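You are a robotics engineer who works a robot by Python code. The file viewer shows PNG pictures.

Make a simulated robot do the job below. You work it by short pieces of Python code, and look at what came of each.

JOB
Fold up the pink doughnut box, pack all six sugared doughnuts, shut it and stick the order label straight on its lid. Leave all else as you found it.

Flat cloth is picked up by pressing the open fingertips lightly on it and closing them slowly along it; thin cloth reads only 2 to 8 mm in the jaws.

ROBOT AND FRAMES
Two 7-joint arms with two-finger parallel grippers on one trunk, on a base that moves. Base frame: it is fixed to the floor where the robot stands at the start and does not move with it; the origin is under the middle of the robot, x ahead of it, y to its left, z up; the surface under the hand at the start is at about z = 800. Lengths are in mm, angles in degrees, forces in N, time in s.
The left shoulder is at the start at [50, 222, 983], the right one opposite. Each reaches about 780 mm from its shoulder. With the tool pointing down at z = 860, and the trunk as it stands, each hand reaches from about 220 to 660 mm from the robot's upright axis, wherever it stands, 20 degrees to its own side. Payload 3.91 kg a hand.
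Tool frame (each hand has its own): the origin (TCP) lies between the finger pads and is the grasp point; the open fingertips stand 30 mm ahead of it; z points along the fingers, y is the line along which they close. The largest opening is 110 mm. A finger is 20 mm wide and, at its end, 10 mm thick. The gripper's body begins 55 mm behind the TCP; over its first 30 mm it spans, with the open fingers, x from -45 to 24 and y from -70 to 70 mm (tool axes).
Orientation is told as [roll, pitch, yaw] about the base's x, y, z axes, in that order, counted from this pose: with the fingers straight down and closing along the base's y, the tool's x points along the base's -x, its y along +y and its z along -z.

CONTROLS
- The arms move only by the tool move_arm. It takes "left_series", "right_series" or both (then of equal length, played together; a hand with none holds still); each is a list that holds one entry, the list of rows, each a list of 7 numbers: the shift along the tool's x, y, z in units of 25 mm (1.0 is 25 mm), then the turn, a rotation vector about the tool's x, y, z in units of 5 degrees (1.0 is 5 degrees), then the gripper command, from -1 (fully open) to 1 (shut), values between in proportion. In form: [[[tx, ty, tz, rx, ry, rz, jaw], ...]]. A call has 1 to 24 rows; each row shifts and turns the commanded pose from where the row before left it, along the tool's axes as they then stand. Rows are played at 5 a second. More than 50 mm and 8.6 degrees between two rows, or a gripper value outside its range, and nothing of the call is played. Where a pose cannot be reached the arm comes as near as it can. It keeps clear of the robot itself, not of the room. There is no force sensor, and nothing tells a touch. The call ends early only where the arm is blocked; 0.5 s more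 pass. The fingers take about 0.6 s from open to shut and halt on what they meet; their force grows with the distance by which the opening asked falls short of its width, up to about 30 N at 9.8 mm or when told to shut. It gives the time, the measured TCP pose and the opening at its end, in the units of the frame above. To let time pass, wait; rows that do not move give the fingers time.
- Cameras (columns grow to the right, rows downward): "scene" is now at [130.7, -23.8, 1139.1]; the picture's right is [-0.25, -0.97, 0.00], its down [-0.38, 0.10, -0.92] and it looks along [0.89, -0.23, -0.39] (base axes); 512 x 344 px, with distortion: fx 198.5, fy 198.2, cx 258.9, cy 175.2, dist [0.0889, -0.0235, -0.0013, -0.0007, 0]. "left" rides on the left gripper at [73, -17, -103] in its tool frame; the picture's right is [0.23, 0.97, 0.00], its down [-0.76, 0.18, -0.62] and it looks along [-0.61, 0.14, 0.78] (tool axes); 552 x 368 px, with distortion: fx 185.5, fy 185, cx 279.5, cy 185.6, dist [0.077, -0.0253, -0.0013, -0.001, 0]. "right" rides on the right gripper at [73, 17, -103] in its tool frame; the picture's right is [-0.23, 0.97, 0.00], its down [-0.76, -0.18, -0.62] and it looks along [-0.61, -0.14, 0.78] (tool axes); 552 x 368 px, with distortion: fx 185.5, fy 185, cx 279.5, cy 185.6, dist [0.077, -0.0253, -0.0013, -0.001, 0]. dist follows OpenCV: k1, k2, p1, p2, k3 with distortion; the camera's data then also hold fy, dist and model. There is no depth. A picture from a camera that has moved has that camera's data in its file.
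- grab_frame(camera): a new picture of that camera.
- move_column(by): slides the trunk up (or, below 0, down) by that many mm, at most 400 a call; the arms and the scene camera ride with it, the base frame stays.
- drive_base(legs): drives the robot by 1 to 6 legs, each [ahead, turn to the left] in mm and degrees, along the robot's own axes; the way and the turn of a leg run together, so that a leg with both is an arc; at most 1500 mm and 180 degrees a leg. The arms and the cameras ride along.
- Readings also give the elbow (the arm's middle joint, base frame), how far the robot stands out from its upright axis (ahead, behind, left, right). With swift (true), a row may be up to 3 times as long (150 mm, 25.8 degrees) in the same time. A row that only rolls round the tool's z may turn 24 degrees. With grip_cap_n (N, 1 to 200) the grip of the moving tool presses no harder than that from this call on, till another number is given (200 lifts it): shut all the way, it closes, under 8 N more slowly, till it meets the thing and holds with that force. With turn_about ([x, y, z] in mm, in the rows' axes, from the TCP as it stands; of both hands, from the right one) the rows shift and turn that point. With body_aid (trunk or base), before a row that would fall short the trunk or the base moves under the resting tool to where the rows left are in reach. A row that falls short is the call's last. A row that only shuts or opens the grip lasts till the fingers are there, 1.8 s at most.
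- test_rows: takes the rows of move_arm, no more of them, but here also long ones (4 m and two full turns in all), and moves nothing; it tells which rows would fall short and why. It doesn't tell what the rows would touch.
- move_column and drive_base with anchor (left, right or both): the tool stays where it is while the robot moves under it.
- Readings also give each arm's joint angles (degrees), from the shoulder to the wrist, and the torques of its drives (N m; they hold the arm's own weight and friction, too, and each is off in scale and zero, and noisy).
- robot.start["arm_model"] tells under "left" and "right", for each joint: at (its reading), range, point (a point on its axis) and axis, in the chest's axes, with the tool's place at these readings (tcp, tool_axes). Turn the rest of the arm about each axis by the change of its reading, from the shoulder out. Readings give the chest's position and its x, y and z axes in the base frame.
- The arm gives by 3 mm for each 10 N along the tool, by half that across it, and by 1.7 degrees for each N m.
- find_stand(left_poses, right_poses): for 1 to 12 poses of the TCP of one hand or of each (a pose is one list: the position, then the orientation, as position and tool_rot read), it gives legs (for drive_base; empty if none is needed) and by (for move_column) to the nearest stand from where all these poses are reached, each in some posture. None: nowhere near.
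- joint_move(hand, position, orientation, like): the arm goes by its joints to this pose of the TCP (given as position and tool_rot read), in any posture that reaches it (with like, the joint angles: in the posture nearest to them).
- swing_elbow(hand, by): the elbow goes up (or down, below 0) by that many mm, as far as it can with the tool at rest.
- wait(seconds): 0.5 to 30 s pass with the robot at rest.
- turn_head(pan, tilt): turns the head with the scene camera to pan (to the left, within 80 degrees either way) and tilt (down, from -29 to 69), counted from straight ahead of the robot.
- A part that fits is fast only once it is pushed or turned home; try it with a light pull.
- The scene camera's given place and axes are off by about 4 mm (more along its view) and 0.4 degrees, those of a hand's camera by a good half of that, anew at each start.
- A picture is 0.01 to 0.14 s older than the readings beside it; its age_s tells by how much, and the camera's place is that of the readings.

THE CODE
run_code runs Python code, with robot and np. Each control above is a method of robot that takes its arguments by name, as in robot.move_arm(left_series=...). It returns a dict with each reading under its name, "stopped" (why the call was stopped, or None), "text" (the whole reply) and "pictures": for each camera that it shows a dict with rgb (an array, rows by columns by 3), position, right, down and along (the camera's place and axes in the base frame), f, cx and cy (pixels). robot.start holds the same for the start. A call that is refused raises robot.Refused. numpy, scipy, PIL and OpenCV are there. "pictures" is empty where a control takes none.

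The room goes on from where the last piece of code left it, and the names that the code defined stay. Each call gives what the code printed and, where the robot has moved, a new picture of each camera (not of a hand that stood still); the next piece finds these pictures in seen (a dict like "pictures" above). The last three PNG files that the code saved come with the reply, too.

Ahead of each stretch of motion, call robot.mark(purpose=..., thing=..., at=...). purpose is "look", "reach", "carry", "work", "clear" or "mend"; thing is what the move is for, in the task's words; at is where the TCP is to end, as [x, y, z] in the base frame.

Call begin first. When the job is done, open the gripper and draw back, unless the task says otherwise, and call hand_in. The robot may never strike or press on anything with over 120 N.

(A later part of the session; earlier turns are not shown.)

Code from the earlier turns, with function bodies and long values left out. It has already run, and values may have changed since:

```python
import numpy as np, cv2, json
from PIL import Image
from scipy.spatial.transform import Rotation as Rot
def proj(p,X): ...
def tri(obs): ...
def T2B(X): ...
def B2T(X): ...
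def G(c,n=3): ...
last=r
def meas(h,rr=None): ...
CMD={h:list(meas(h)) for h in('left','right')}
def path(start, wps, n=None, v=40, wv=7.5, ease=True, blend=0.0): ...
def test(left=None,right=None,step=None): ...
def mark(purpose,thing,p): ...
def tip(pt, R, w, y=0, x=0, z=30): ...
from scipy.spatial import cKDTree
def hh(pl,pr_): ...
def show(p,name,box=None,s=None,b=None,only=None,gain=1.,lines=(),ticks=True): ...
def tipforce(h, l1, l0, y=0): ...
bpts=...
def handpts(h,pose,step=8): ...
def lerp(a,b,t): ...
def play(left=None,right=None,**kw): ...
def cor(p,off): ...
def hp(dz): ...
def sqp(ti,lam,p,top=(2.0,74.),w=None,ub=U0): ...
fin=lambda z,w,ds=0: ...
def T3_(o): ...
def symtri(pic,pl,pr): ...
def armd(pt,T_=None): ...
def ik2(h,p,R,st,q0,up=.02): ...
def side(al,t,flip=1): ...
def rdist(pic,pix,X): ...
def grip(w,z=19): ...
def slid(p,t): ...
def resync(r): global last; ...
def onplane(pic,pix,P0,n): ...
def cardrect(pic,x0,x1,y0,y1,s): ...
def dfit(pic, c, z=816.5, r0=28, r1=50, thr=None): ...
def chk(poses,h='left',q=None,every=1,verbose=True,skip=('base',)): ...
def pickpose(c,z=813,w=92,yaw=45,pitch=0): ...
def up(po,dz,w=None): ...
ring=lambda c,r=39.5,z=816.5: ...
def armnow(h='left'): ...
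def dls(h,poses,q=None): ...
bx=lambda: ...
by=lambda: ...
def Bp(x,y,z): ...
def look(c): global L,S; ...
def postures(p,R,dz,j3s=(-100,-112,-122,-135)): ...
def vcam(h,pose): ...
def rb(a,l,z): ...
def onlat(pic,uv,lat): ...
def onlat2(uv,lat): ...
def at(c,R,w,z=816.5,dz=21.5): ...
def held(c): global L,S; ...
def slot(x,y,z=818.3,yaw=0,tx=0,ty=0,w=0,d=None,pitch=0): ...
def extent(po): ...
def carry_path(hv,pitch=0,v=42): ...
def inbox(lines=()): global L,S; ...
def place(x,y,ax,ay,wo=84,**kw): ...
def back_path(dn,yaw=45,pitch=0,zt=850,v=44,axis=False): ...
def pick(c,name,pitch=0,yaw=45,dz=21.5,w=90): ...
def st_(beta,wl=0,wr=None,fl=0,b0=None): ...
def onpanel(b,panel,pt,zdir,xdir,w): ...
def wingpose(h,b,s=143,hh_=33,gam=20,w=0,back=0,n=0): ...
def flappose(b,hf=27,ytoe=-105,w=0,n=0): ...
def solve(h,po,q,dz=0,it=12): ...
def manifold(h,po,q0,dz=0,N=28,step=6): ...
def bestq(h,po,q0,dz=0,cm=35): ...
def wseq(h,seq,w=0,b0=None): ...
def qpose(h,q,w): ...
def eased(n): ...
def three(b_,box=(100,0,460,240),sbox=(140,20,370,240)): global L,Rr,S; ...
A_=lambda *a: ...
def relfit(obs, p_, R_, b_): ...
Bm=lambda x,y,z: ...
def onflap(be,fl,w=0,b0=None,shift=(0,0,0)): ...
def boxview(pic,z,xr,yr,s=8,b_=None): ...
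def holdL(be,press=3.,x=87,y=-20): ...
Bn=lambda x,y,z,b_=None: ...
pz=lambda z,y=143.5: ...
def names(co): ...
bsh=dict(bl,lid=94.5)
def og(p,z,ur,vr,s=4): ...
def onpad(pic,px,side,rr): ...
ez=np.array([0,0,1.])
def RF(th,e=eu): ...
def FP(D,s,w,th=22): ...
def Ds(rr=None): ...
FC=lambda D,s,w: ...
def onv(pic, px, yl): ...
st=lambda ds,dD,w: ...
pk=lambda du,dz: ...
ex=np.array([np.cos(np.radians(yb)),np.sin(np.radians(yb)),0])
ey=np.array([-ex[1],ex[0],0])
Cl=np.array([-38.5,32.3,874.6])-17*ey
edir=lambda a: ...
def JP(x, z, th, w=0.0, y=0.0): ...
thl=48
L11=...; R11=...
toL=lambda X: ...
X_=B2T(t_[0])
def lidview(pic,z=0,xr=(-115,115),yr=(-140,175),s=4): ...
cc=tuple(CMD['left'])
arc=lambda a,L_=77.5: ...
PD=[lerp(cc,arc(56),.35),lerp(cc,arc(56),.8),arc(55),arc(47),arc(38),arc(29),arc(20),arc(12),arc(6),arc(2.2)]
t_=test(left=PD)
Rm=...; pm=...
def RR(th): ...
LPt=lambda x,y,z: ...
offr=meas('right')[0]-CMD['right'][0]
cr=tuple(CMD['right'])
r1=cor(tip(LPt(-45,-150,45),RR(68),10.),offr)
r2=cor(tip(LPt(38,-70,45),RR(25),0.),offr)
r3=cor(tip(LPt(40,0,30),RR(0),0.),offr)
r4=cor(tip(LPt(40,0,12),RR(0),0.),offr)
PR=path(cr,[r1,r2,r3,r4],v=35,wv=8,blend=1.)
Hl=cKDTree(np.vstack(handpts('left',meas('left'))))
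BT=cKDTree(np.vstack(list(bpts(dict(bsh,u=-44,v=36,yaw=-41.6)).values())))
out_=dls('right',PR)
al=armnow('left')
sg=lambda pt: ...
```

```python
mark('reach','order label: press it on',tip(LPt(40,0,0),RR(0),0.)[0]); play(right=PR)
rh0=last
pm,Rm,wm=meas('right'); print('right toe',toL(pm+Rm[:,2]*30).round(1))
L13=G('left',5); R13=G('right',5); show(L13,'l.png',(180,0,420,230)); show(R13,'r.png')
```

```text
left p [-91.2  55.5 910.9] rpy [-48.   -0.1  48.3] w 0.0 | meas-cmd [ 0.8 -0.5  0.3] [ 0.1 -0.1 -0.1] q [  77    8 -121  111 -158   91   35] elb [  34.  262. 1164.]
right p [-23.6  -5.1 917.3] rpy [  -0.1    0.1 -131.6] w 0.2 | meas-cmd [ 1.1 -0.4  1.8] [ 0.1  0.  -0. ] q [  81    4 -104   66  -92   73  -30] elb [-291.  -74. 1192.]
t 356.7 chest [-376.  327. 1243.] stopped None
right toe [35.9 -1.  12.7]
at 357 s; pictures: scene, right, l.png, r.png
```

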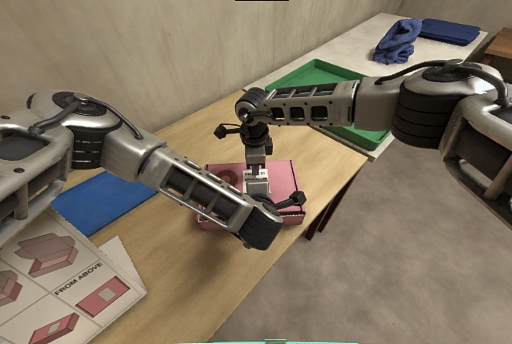

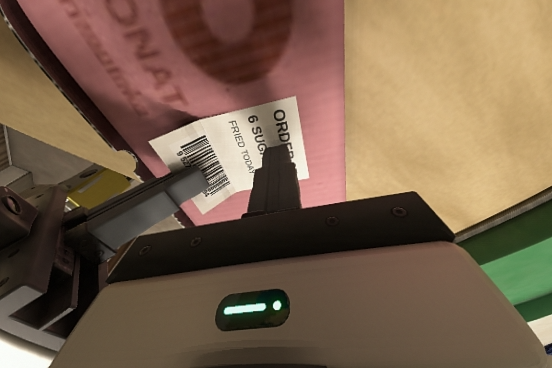

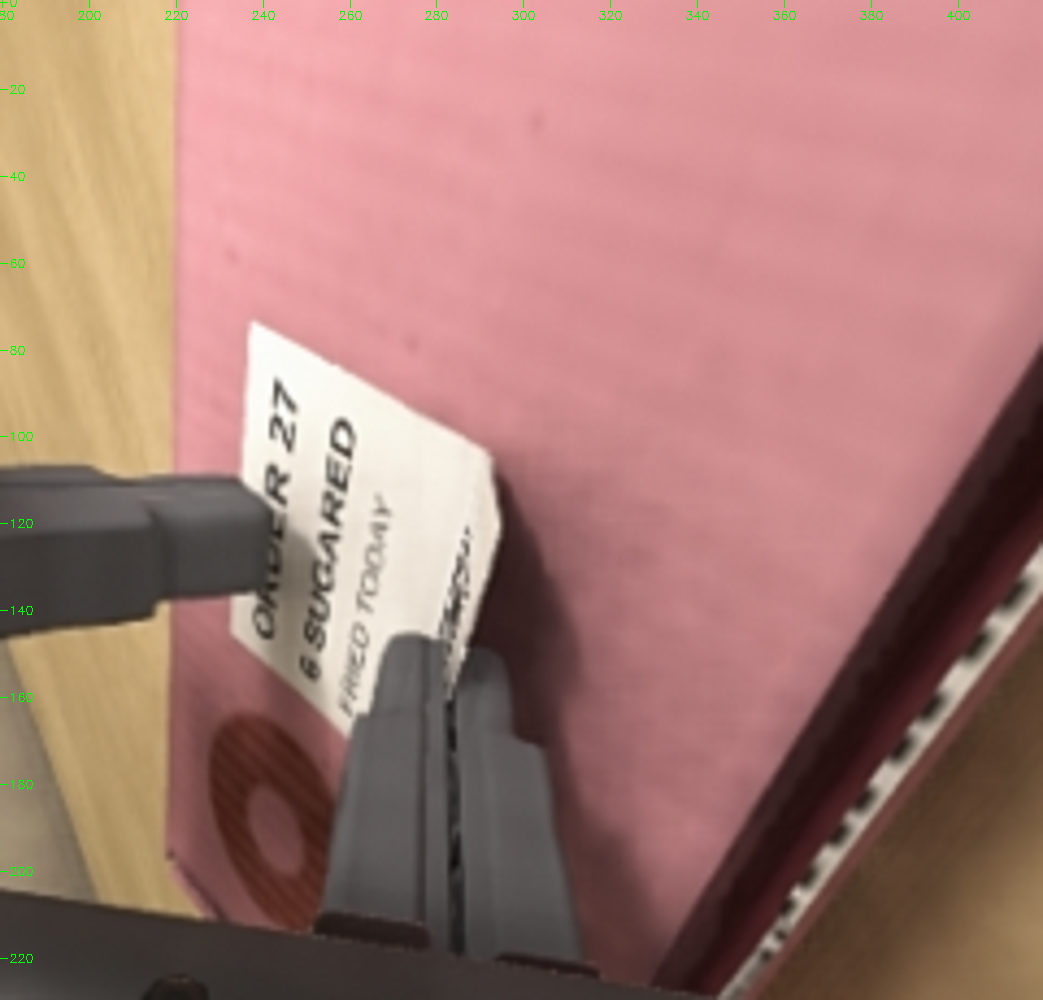

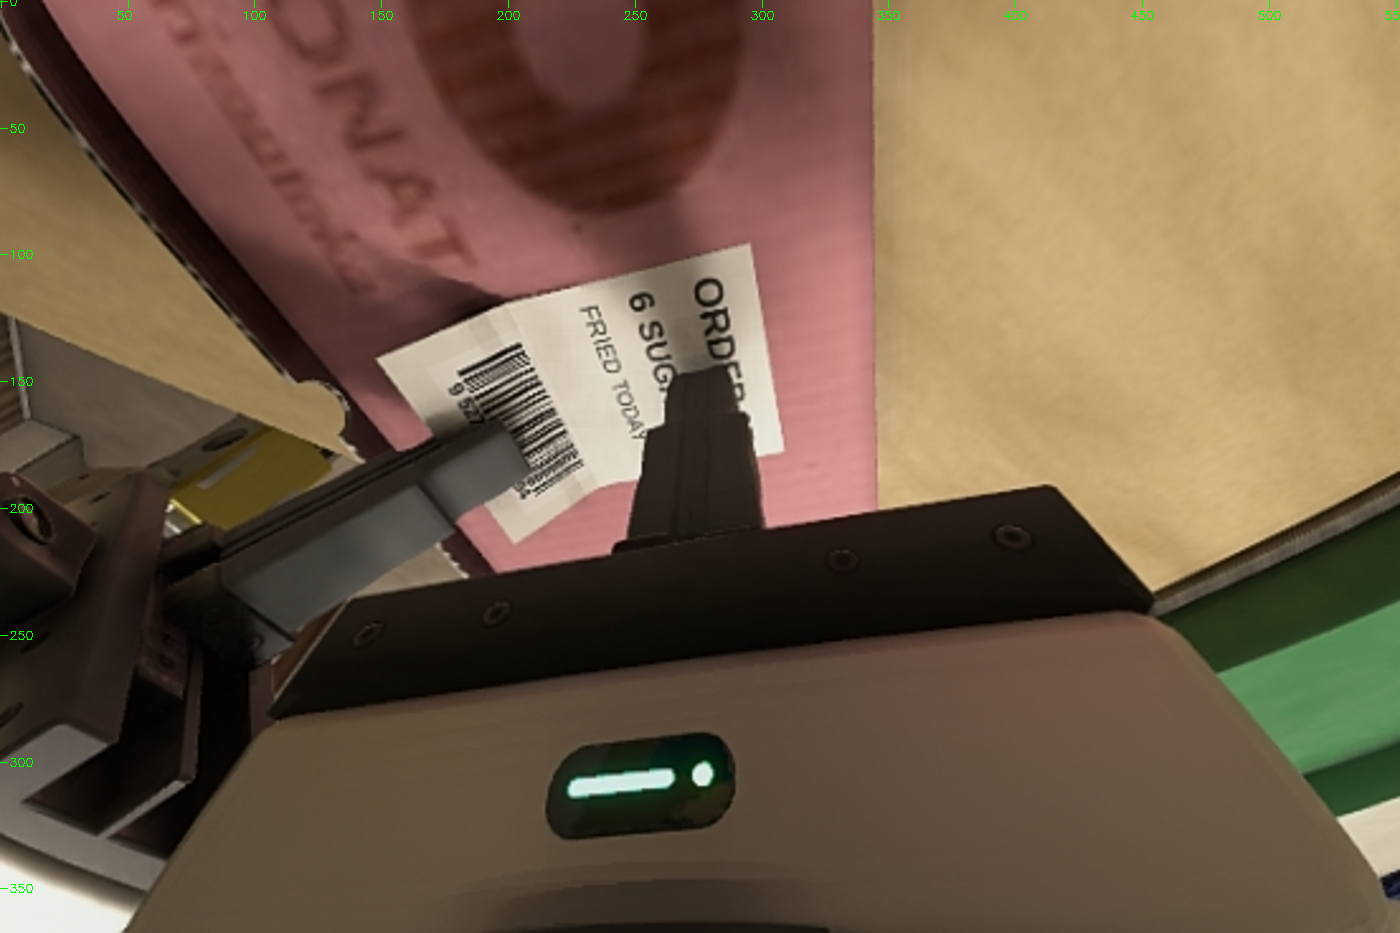

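```python
offr=meas('right')[0]-CMD['right'][0]
TP=lambda x,y,z:cor(tip(LPt(x,y,z),RR(0),0.),offr)
mark('work','order label: press it on',TP(40,0,0)[0]+offr)
play(right=[TP(40,0,5),TP(40,0,0),TP(40,0,-3.5)])
def toe(h='right'):
    pm,Rm,wm=meas(h); X_=toL(pm+Rm[:,2]*30); return X_.round(1),round(X_[2]-0.02*X_[0],1)
print(toe(),tipforce('right',last,rh0))
L14=G('left',5); R14=G('right',5); show(L14,'l.png',(180,0,520,230)); show(R14,'r.png',(80,60,360,240))
```

```text
left p [-91.2  55.5 910.7] rpy [-48.    0.   48.3] w 0.0 | meas-cmd [ 0.8 -0.5  0.1] [-0.  -0.  -0.1] q [  77    8 -122  111 -158   91   35] elb [  34.  262. 1164.]
right p [-19.9  -6.8 906.3] rpy [  -0.2    0.1 -131.6] w 0.2 | meas-cmd [ 1.1 -0.3  6.2] [ 0.2  0.1 -0. ] q [  80    2 -105   62  -92   72  -32] elb [-285.  -68. 1185.]
t 357.5 chest [-377.  327. 1243.] stopped None
(array([39.8,  0.1,  1.7]), np.float64(0.9)) [  3.7   3.2 -10.4]
at 358 s; pictures: scene, right, l.png, r.png
```

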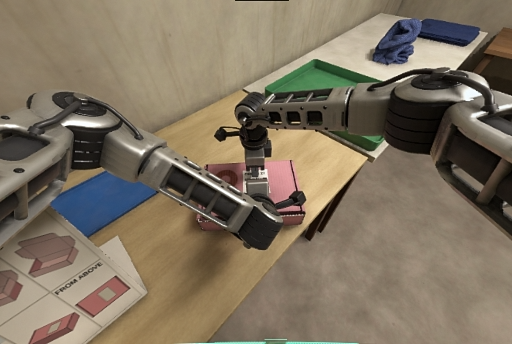

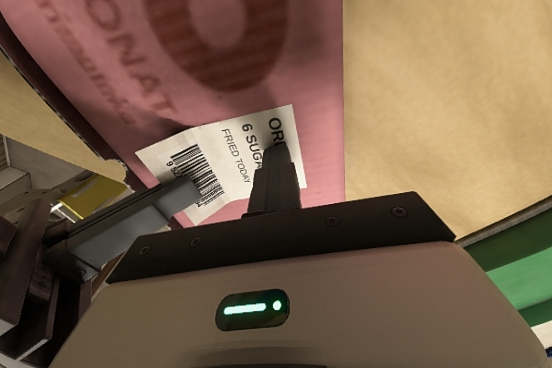

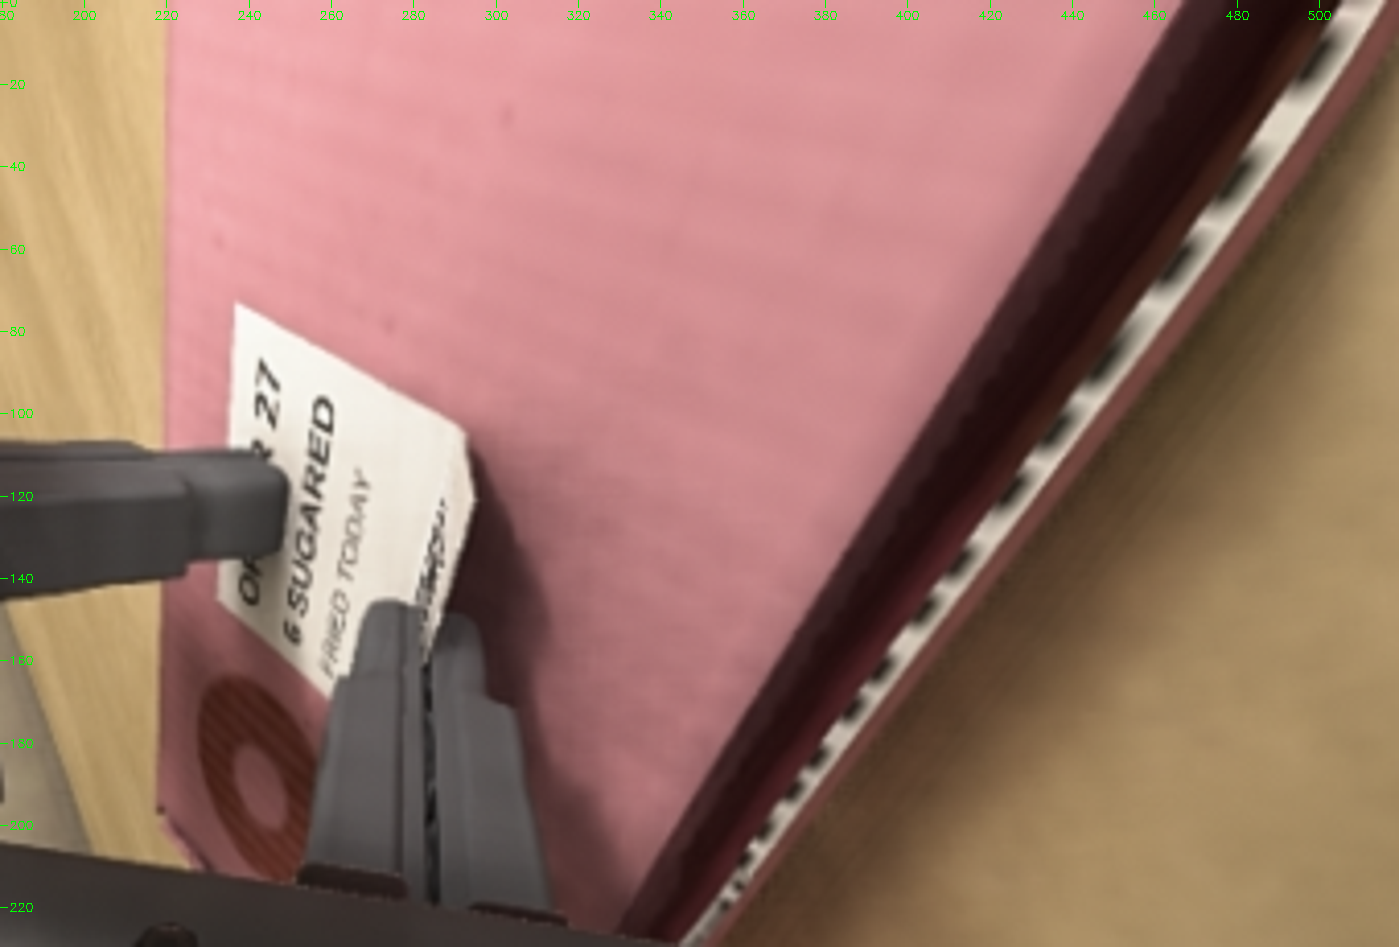

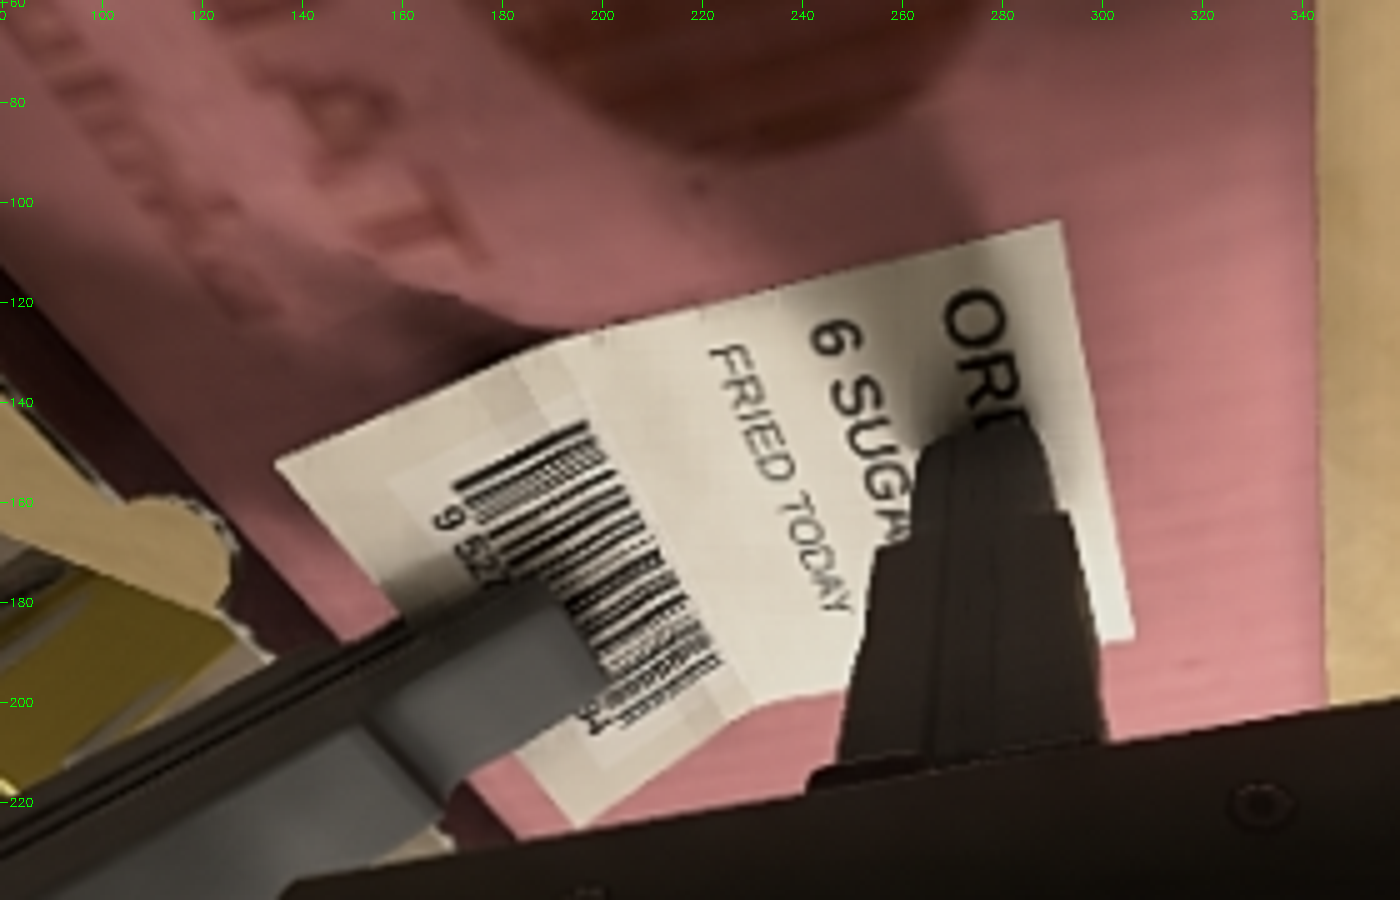

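```python
cc=tuple(CMD['left'])
rl=lambda dx,dz,th_,w:JP(-20.4+dx,4.2+dz,th_,w,y=-1.2)
print(toL(cc[0]),toL(rl(0,0,48,0)[0]))
PRl=[rl(0,0.5,48,10),rl(-3,1.5,48,10),rl(-11,1.5,47,10),rl(-21,2,46,10),rl(-32,5,44,10),rl(-42,12,41,10)]
chk(PRl,verbose=False); t_=test(left=PRl)
if 'every row' in t_['text']:
    mark('clear','order label',PRl[-1][0]); play(left=PRl)
    L15=G('left',5); R15=G('right',5); show(L15,'l.png',(180,0,520,230)); show(R15,'r.png',(60,60,340,250))
```

```text
[-55.74  -0.8   35.96] [-55.7   -0.8   35.98]
min [156 261 132   7  13 334] maxreach 362
every row is in reach
left p [-119.6   81.   924.7] rpy [-41.2   0.   48.2] w 9.9 | meas-cmd [ 0.7 -0.1 -1.9] [-0.1 -0.1 -0.2] q [  77    9 -117  118 -151   94   35] elb [  40.  265. 1169.]
right p [-19.7  -6.8 906.1] rpy [  -0.2    0.  -131.6] w 0.2 | meas-cmd [ 1.3 -0.2  6. ] [ 0.1  0.1 -0. ] q [  80    2 -105   62  -92   72  -32] elb [-286.  -68. 1184.]
t 360.0 chest [-377.  327. 1243.] stopped None
at 360 s; pictures: scene, left, l.png, r.png
```

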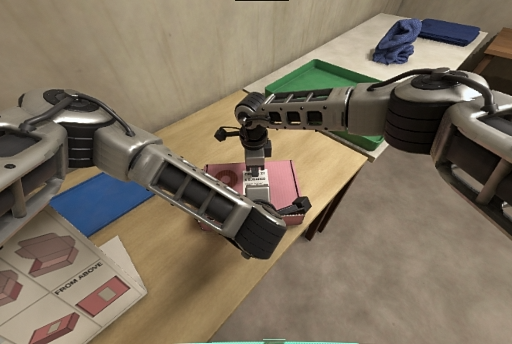

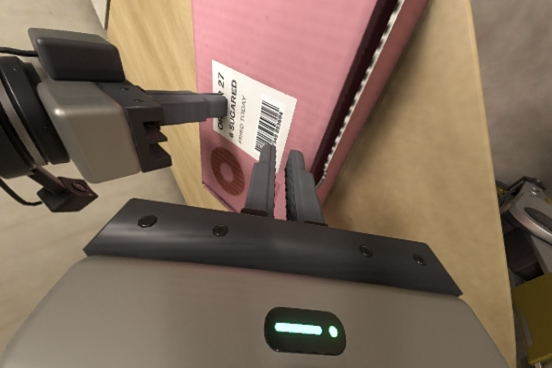

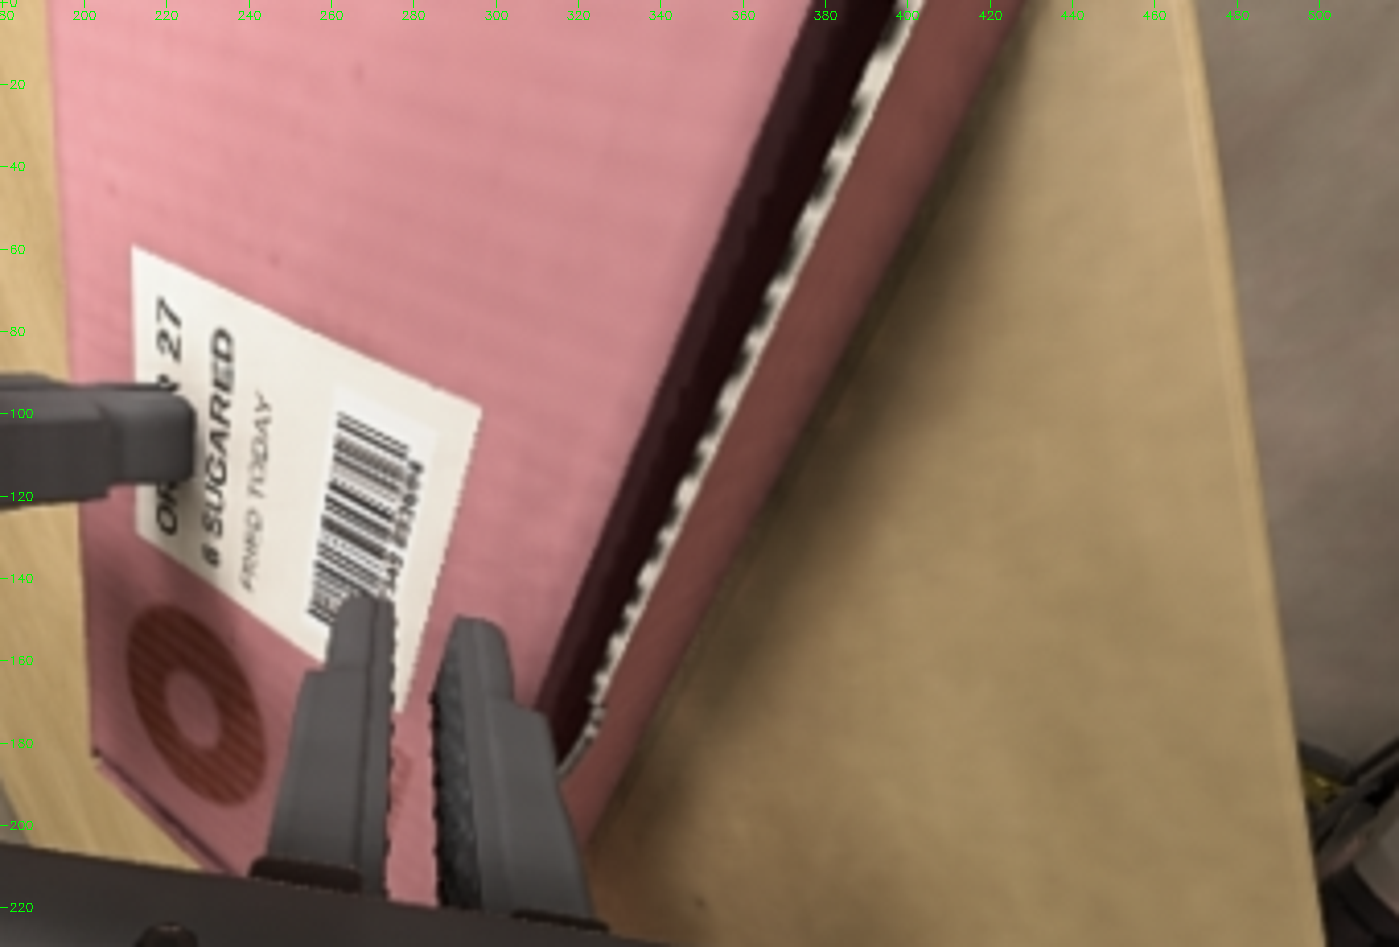

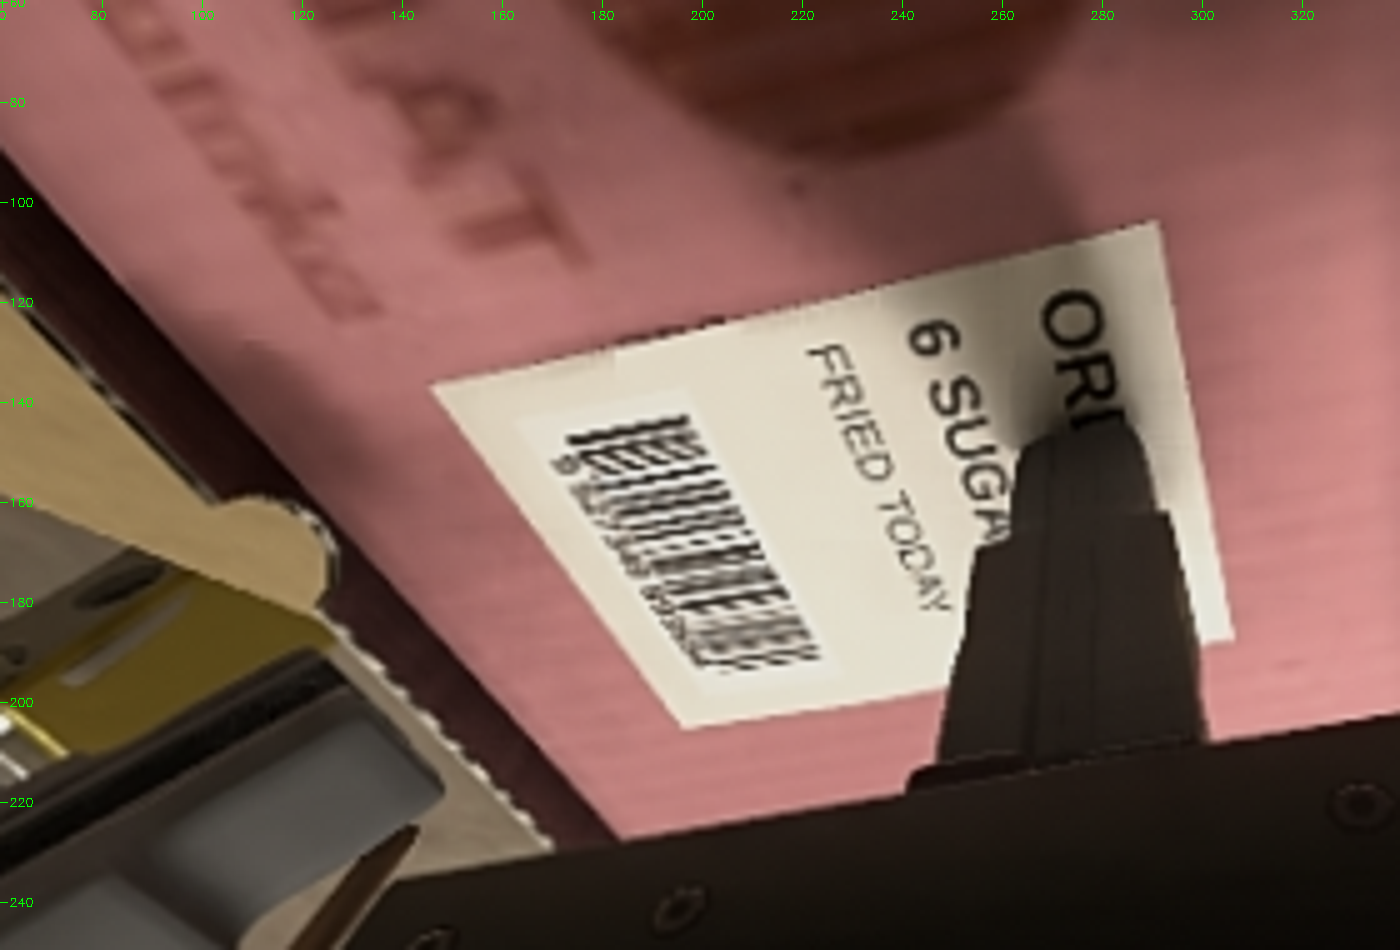

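```python
cc=tuple(CMD['left'])
pkL=tip(LPt(-140,190,130),RF(18,ex),100.)
PLp=path(cc,[tip(LPt(-105,40,55),RF(33,ex),35.),pkL],v=42,blend=.8)
chk(PLp,verbose=False)
def dab(a,b,d=-2.4,h=7):
    return [TP(a[0],a[1],h-2),TP(.25*a[0]+.75*b[0],.25*a[1]+.75*b[1],h+1),TP(b[0],b[1],h-3),TP(b[0],b[1],d),TP(b[0],b[1],d)]
PRd=[tuple(CMD['right'])]*3+dab((40,0),(2.5,0.5))
n_=max(len(PLp),len(PRd)); PRd=[tuple(CMD['right'])]*(n_-len(PRd))+PRd
print(len(PLp),len(PRd),[round(hh(a_,b_)) for a_,b_ in zip(PLp+[PLp[-1]]*(n_-len(PLp)),PRd)])
t_=test(left=PLp)
if 'every row' in t_['text']:
    mark('work','order label: press it on',TP(2.5,0,0)[0]+offr); play(left=PLp,right=PRd)
    print(toe(),tipforce('right',last,rh0))
    R16=G('right',5); show(R16,'r.png',(100,60,400,250))
```

```text
min [145 124 181  25  -7 184] maxreach 320
8 8 [60, 61, 68, 84, 92, 91, 103, 111]
left hand would fall short: row 5, 6, 7, 8 (row 5: joint 4 at its end (1 is at the shoulder); short by 6.0 mm and 0.0 degrees; the last pose is in reach with the trunk moved by -200.0 mm; with body_aid the robot looks for a place from which the rows are in reach)
at 360 s; pictures: scene
```

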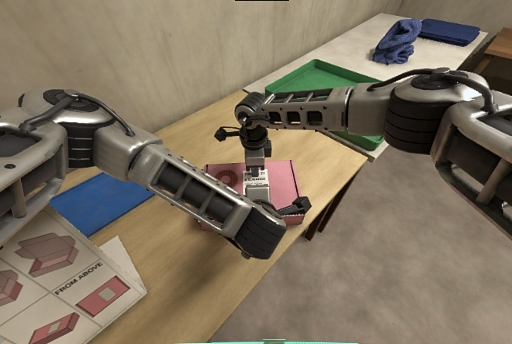

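```python
pkL=tip(LPt(-85,215,50),RF(3,ex),100.)
PLp=path(cc,[tip(LPt(-95,50,48),RF(28,ex),35.),pkL],v=42,blend=.8)
chk(PLp,verbose=False)
PRd=dab((40,0),(2.5,0.5)); n_=max(len(PLp),len(PRd)); PRd=[tuple(CMD['right'])]*(n_-len(PRd))+PRd
ds_=[round(hh(a_,b_)) for a_,b_ in zip(PLp,PRd)]; print(len(PLp),len(PRd),ds_)
t_=test(left=PLp)
if 'every row' in t_['text'] and min(ds_)>25:
    mark('work','order label: press it on',TP(2.5,0,0)[0]+offr); play(left=PLp,right=PRd)
    print(toe(),tipforce('right',last,rh0))
    R16=G('right',5); show(R16,'r.png',(100,60,400,250))
```

```text
min [ 90  83 177  24  13 279] maxreach 324
8 8 [59, 57, 59, 67, 51, 43, 60, 56]
every row is in reach
left p [ 29.4 237.9 952.8] rpy [-3.2  0.1 48.2] w 99.9 | meas-cmd [ 1.2  0.  -0.1] [-0.2 -0.1 -0.2] q [  92   59 -114  125 -106   70  -18] elb [ 112.  504. 1239.]
right p [-47.3  19.2 902.9] rpy [  -0.1    0.1 -131.6] w 0.2 | meas-cmd [1.4 0.5 2.4] [ 0.1  0.  -0. ] q [  81    6 -106   75  -95   71  -23] elb [-305.  -82. 1190.]
t 362.8 chest [-376.  328. 1244.] stopped None
(array([ 2.1,  1.4, -1.7]), np.float64(-1.7)) [ 0.1 -0.2 -4. ]
at 363 s; pictures: scene, right, left, r.png
```

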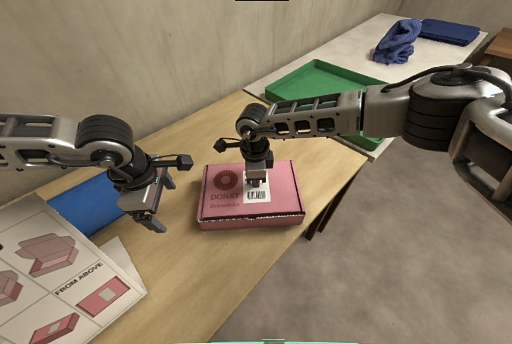

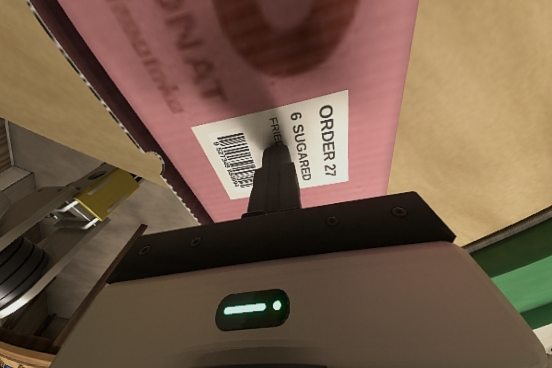

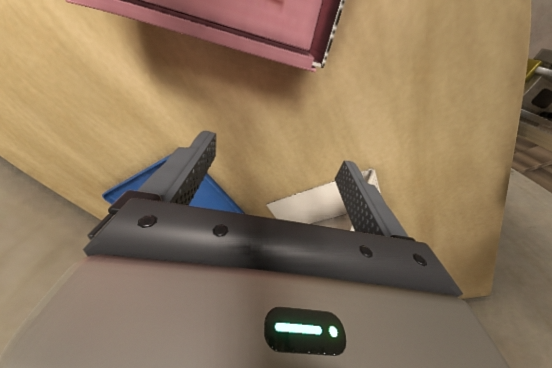

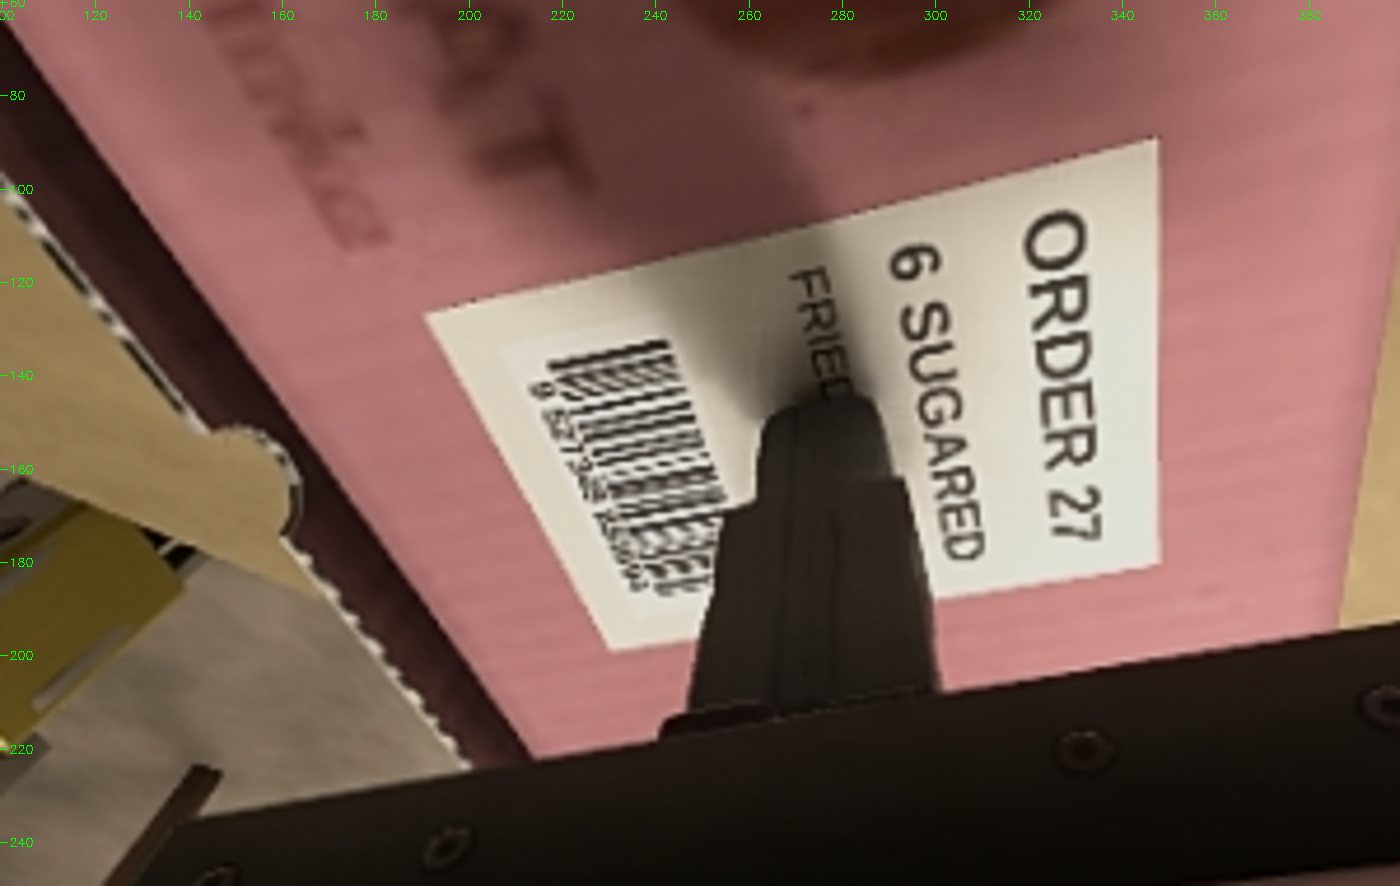

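```python
S16=G('scene',8); L16=G('left',5)
show(S16,'s.png',(185,145,320,240)); show(L16,'l.png',(60,0,360,90)); show(R16,'r.png',gain=1.4)
```

```text
at 363 s; pictures: s.png, l.png, r.png
```

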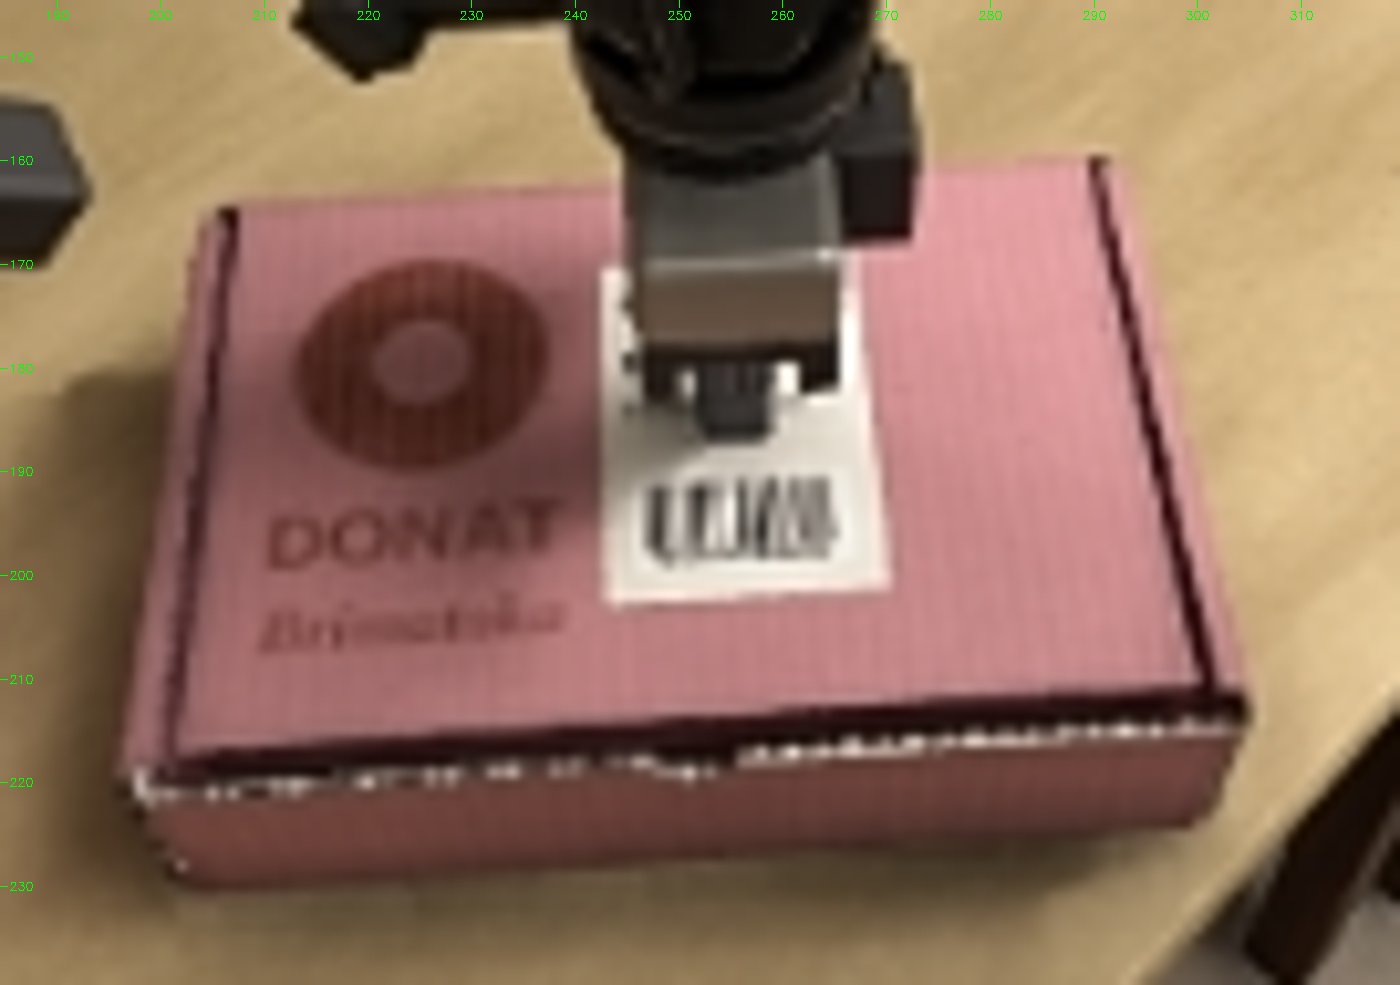

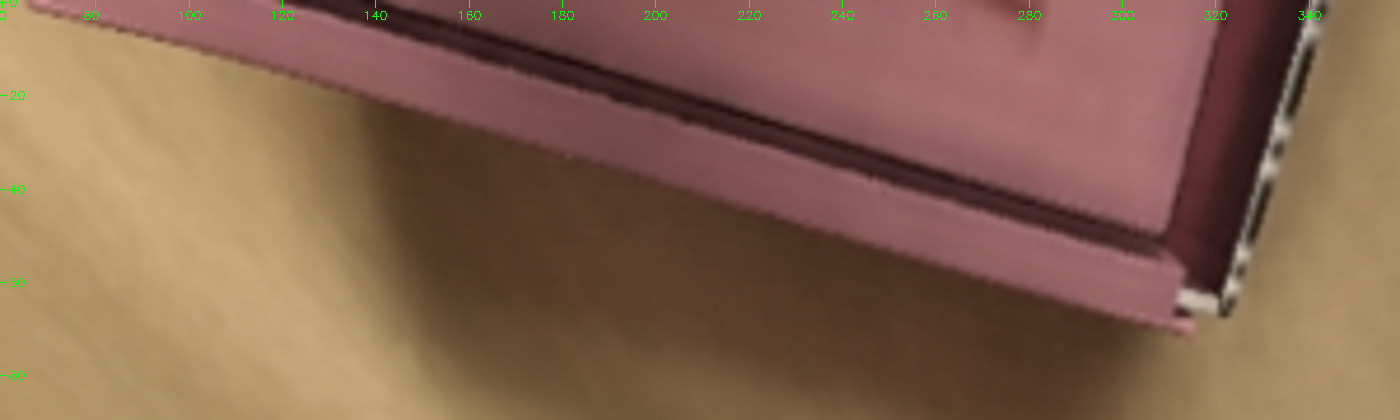

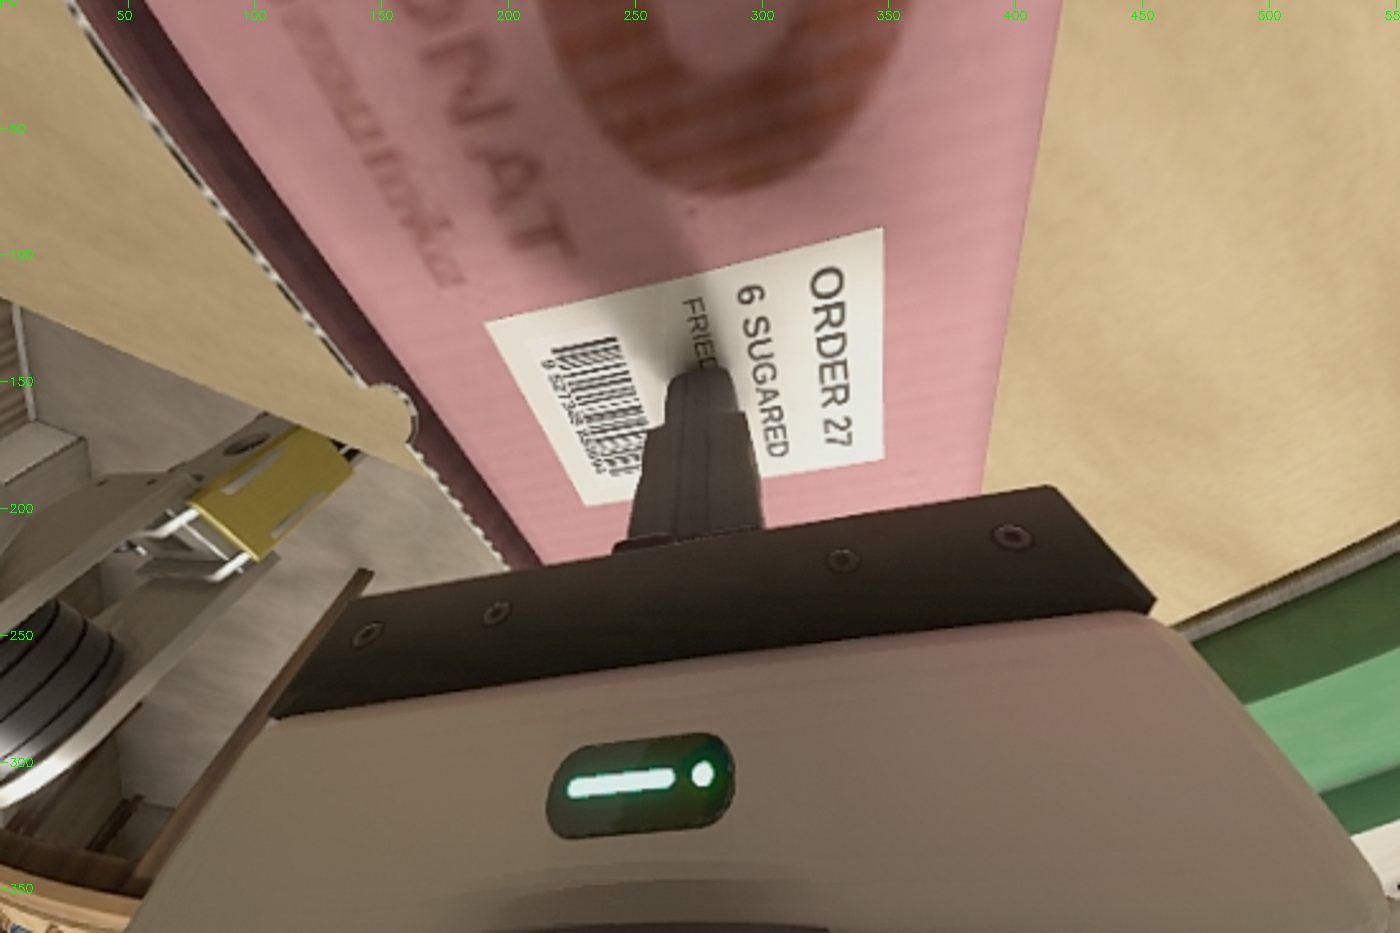

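```python
play(right=[TP(2.5,0.5,-5),TP(2.5,0.5,-5)])
print(toe(),tipforce('right',last,rh0))
R17=G('right',5); L17=G('left',5); show(R17,'r.png',(100,60,400,250)); show(L17,'l.png',(240,0,360,90))
```

```text
left p [ 27.7 238.5 954.6] rpy [-3.3  0.1 48.2] w 99.9 | meas-cmd [-0.6  0.7  1.7] [-0.3 -0.2 -0.2] q [  92   59 -114  125 -106   70  -18] elb [ 112.  504. 1239.]
right p [-47.2  19.2 902.7] rpy [   0.     0.1 -131.7] w 0.2 | meas-cmd [1.5 0.5 4.8] [ 0.1 -0.1 -0.1] q [  80    6 -106   75  -95   71  -23] elb [-300.  -84. 1188.]
t 363.3 chest [-377.  329. 1242.] stopped None
(array([ 2.2,  1.5, -1.9]), np.float64(-1.9)) [  2.    2.5 -10.4]
at 363 s; pictures: scene, r.png, l.png
```

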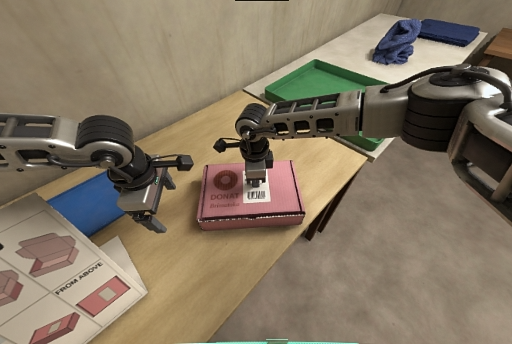

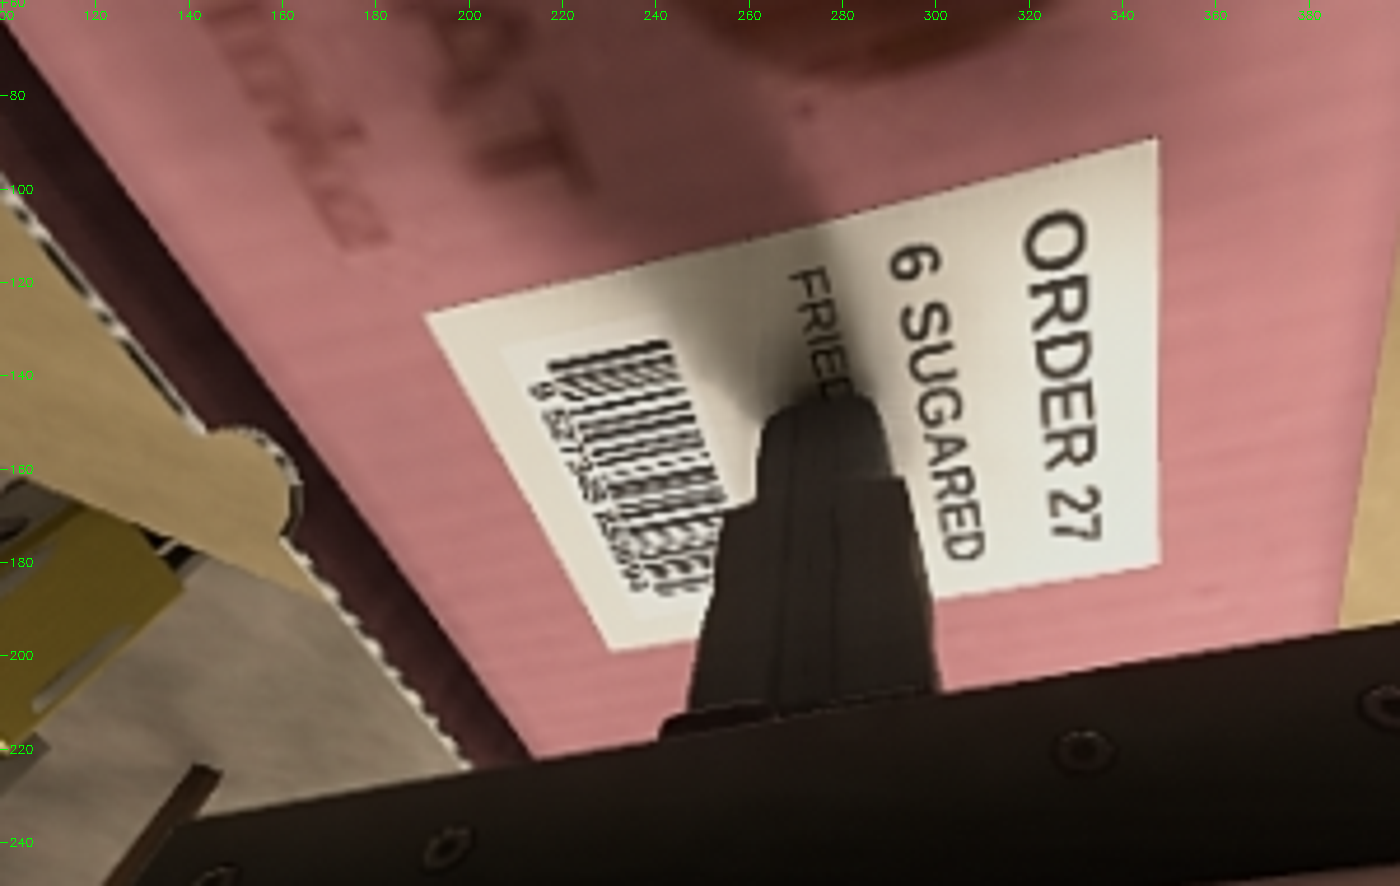

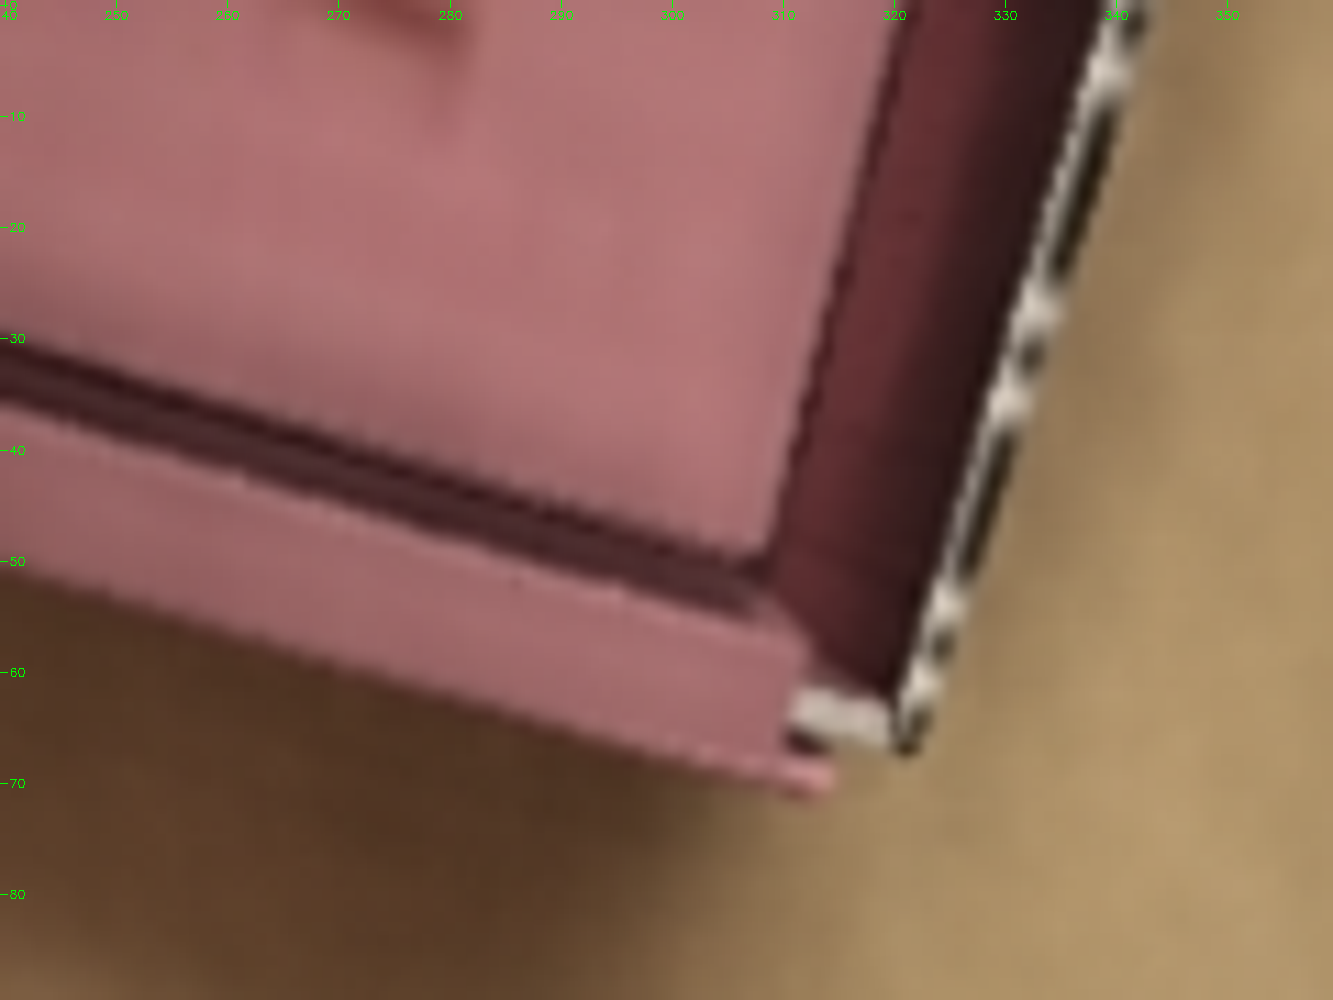

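```python
srf=lambda x:-1.8+0.028*x
def dab2(a,b,d=3.0):
    return [TP(a[0],a[1],srf(a[0])+4),TP(.3*a[0]+.7*b[0],.3*a[1]+.7*b[1],srf(b[0])+7),TP(b[0],b[1],srf(b[0])+2.5),TP(b[0],b[1],srf(b[0])-d),TP(b[0],b[1],srf(b[0])-d)]
seq=[(2.5,0.5),(-36,0),(-36,25),(2.5,25),(41,25),(41,-25.5),(2.5,-25.5),(-36,-25.5)]
print([round(hh(meas('left'),TP(x_,y_,0))) for x_,y_ in seq])
if min(hh(meas('left'),TP(x_,y_,0)) for x_,y_ in seq)>15:
    for a_,b_ in zip(seq[:3],seq[1:4]):
        mark('work','order label: press it on',TP(b_[0],b_[1],srf(b_[0]))[0]+offr)
        ok=play(right=dab2(a_,b_),quiet=True); print(b_,toe(),(meas('right')[0]-CMD['right'][0]).round(1),tipforce('right',last,rh0))
        if not ok: break
    R18=G('right',5); show(R18,'r.png',(100,60,400,250))
```

```text
[58, 21, 21, 49, 73, 100, 65, 37]
(-36, 0) (array([-34.7,  -1.5,  -1.3]), np.float64(-0.6)) [ 0.9 -2.4  7. ] [ -2.4   2.5 -13.4]
(-36, 25) (array([-36.7,  23.2,  -1.2]), np.float64(-0.5)) [-0.6 -1.2  7.1] [  0.9   5.9 -14.5]
(2.5, 25) (array([ 2.5, 25. , -0.2]), np.float64(-0.3)) [ 1.1 -0.4  6.3] [  2.4   2.2 -10. ]
at 367 s; pictures: scene, right, r.png
```

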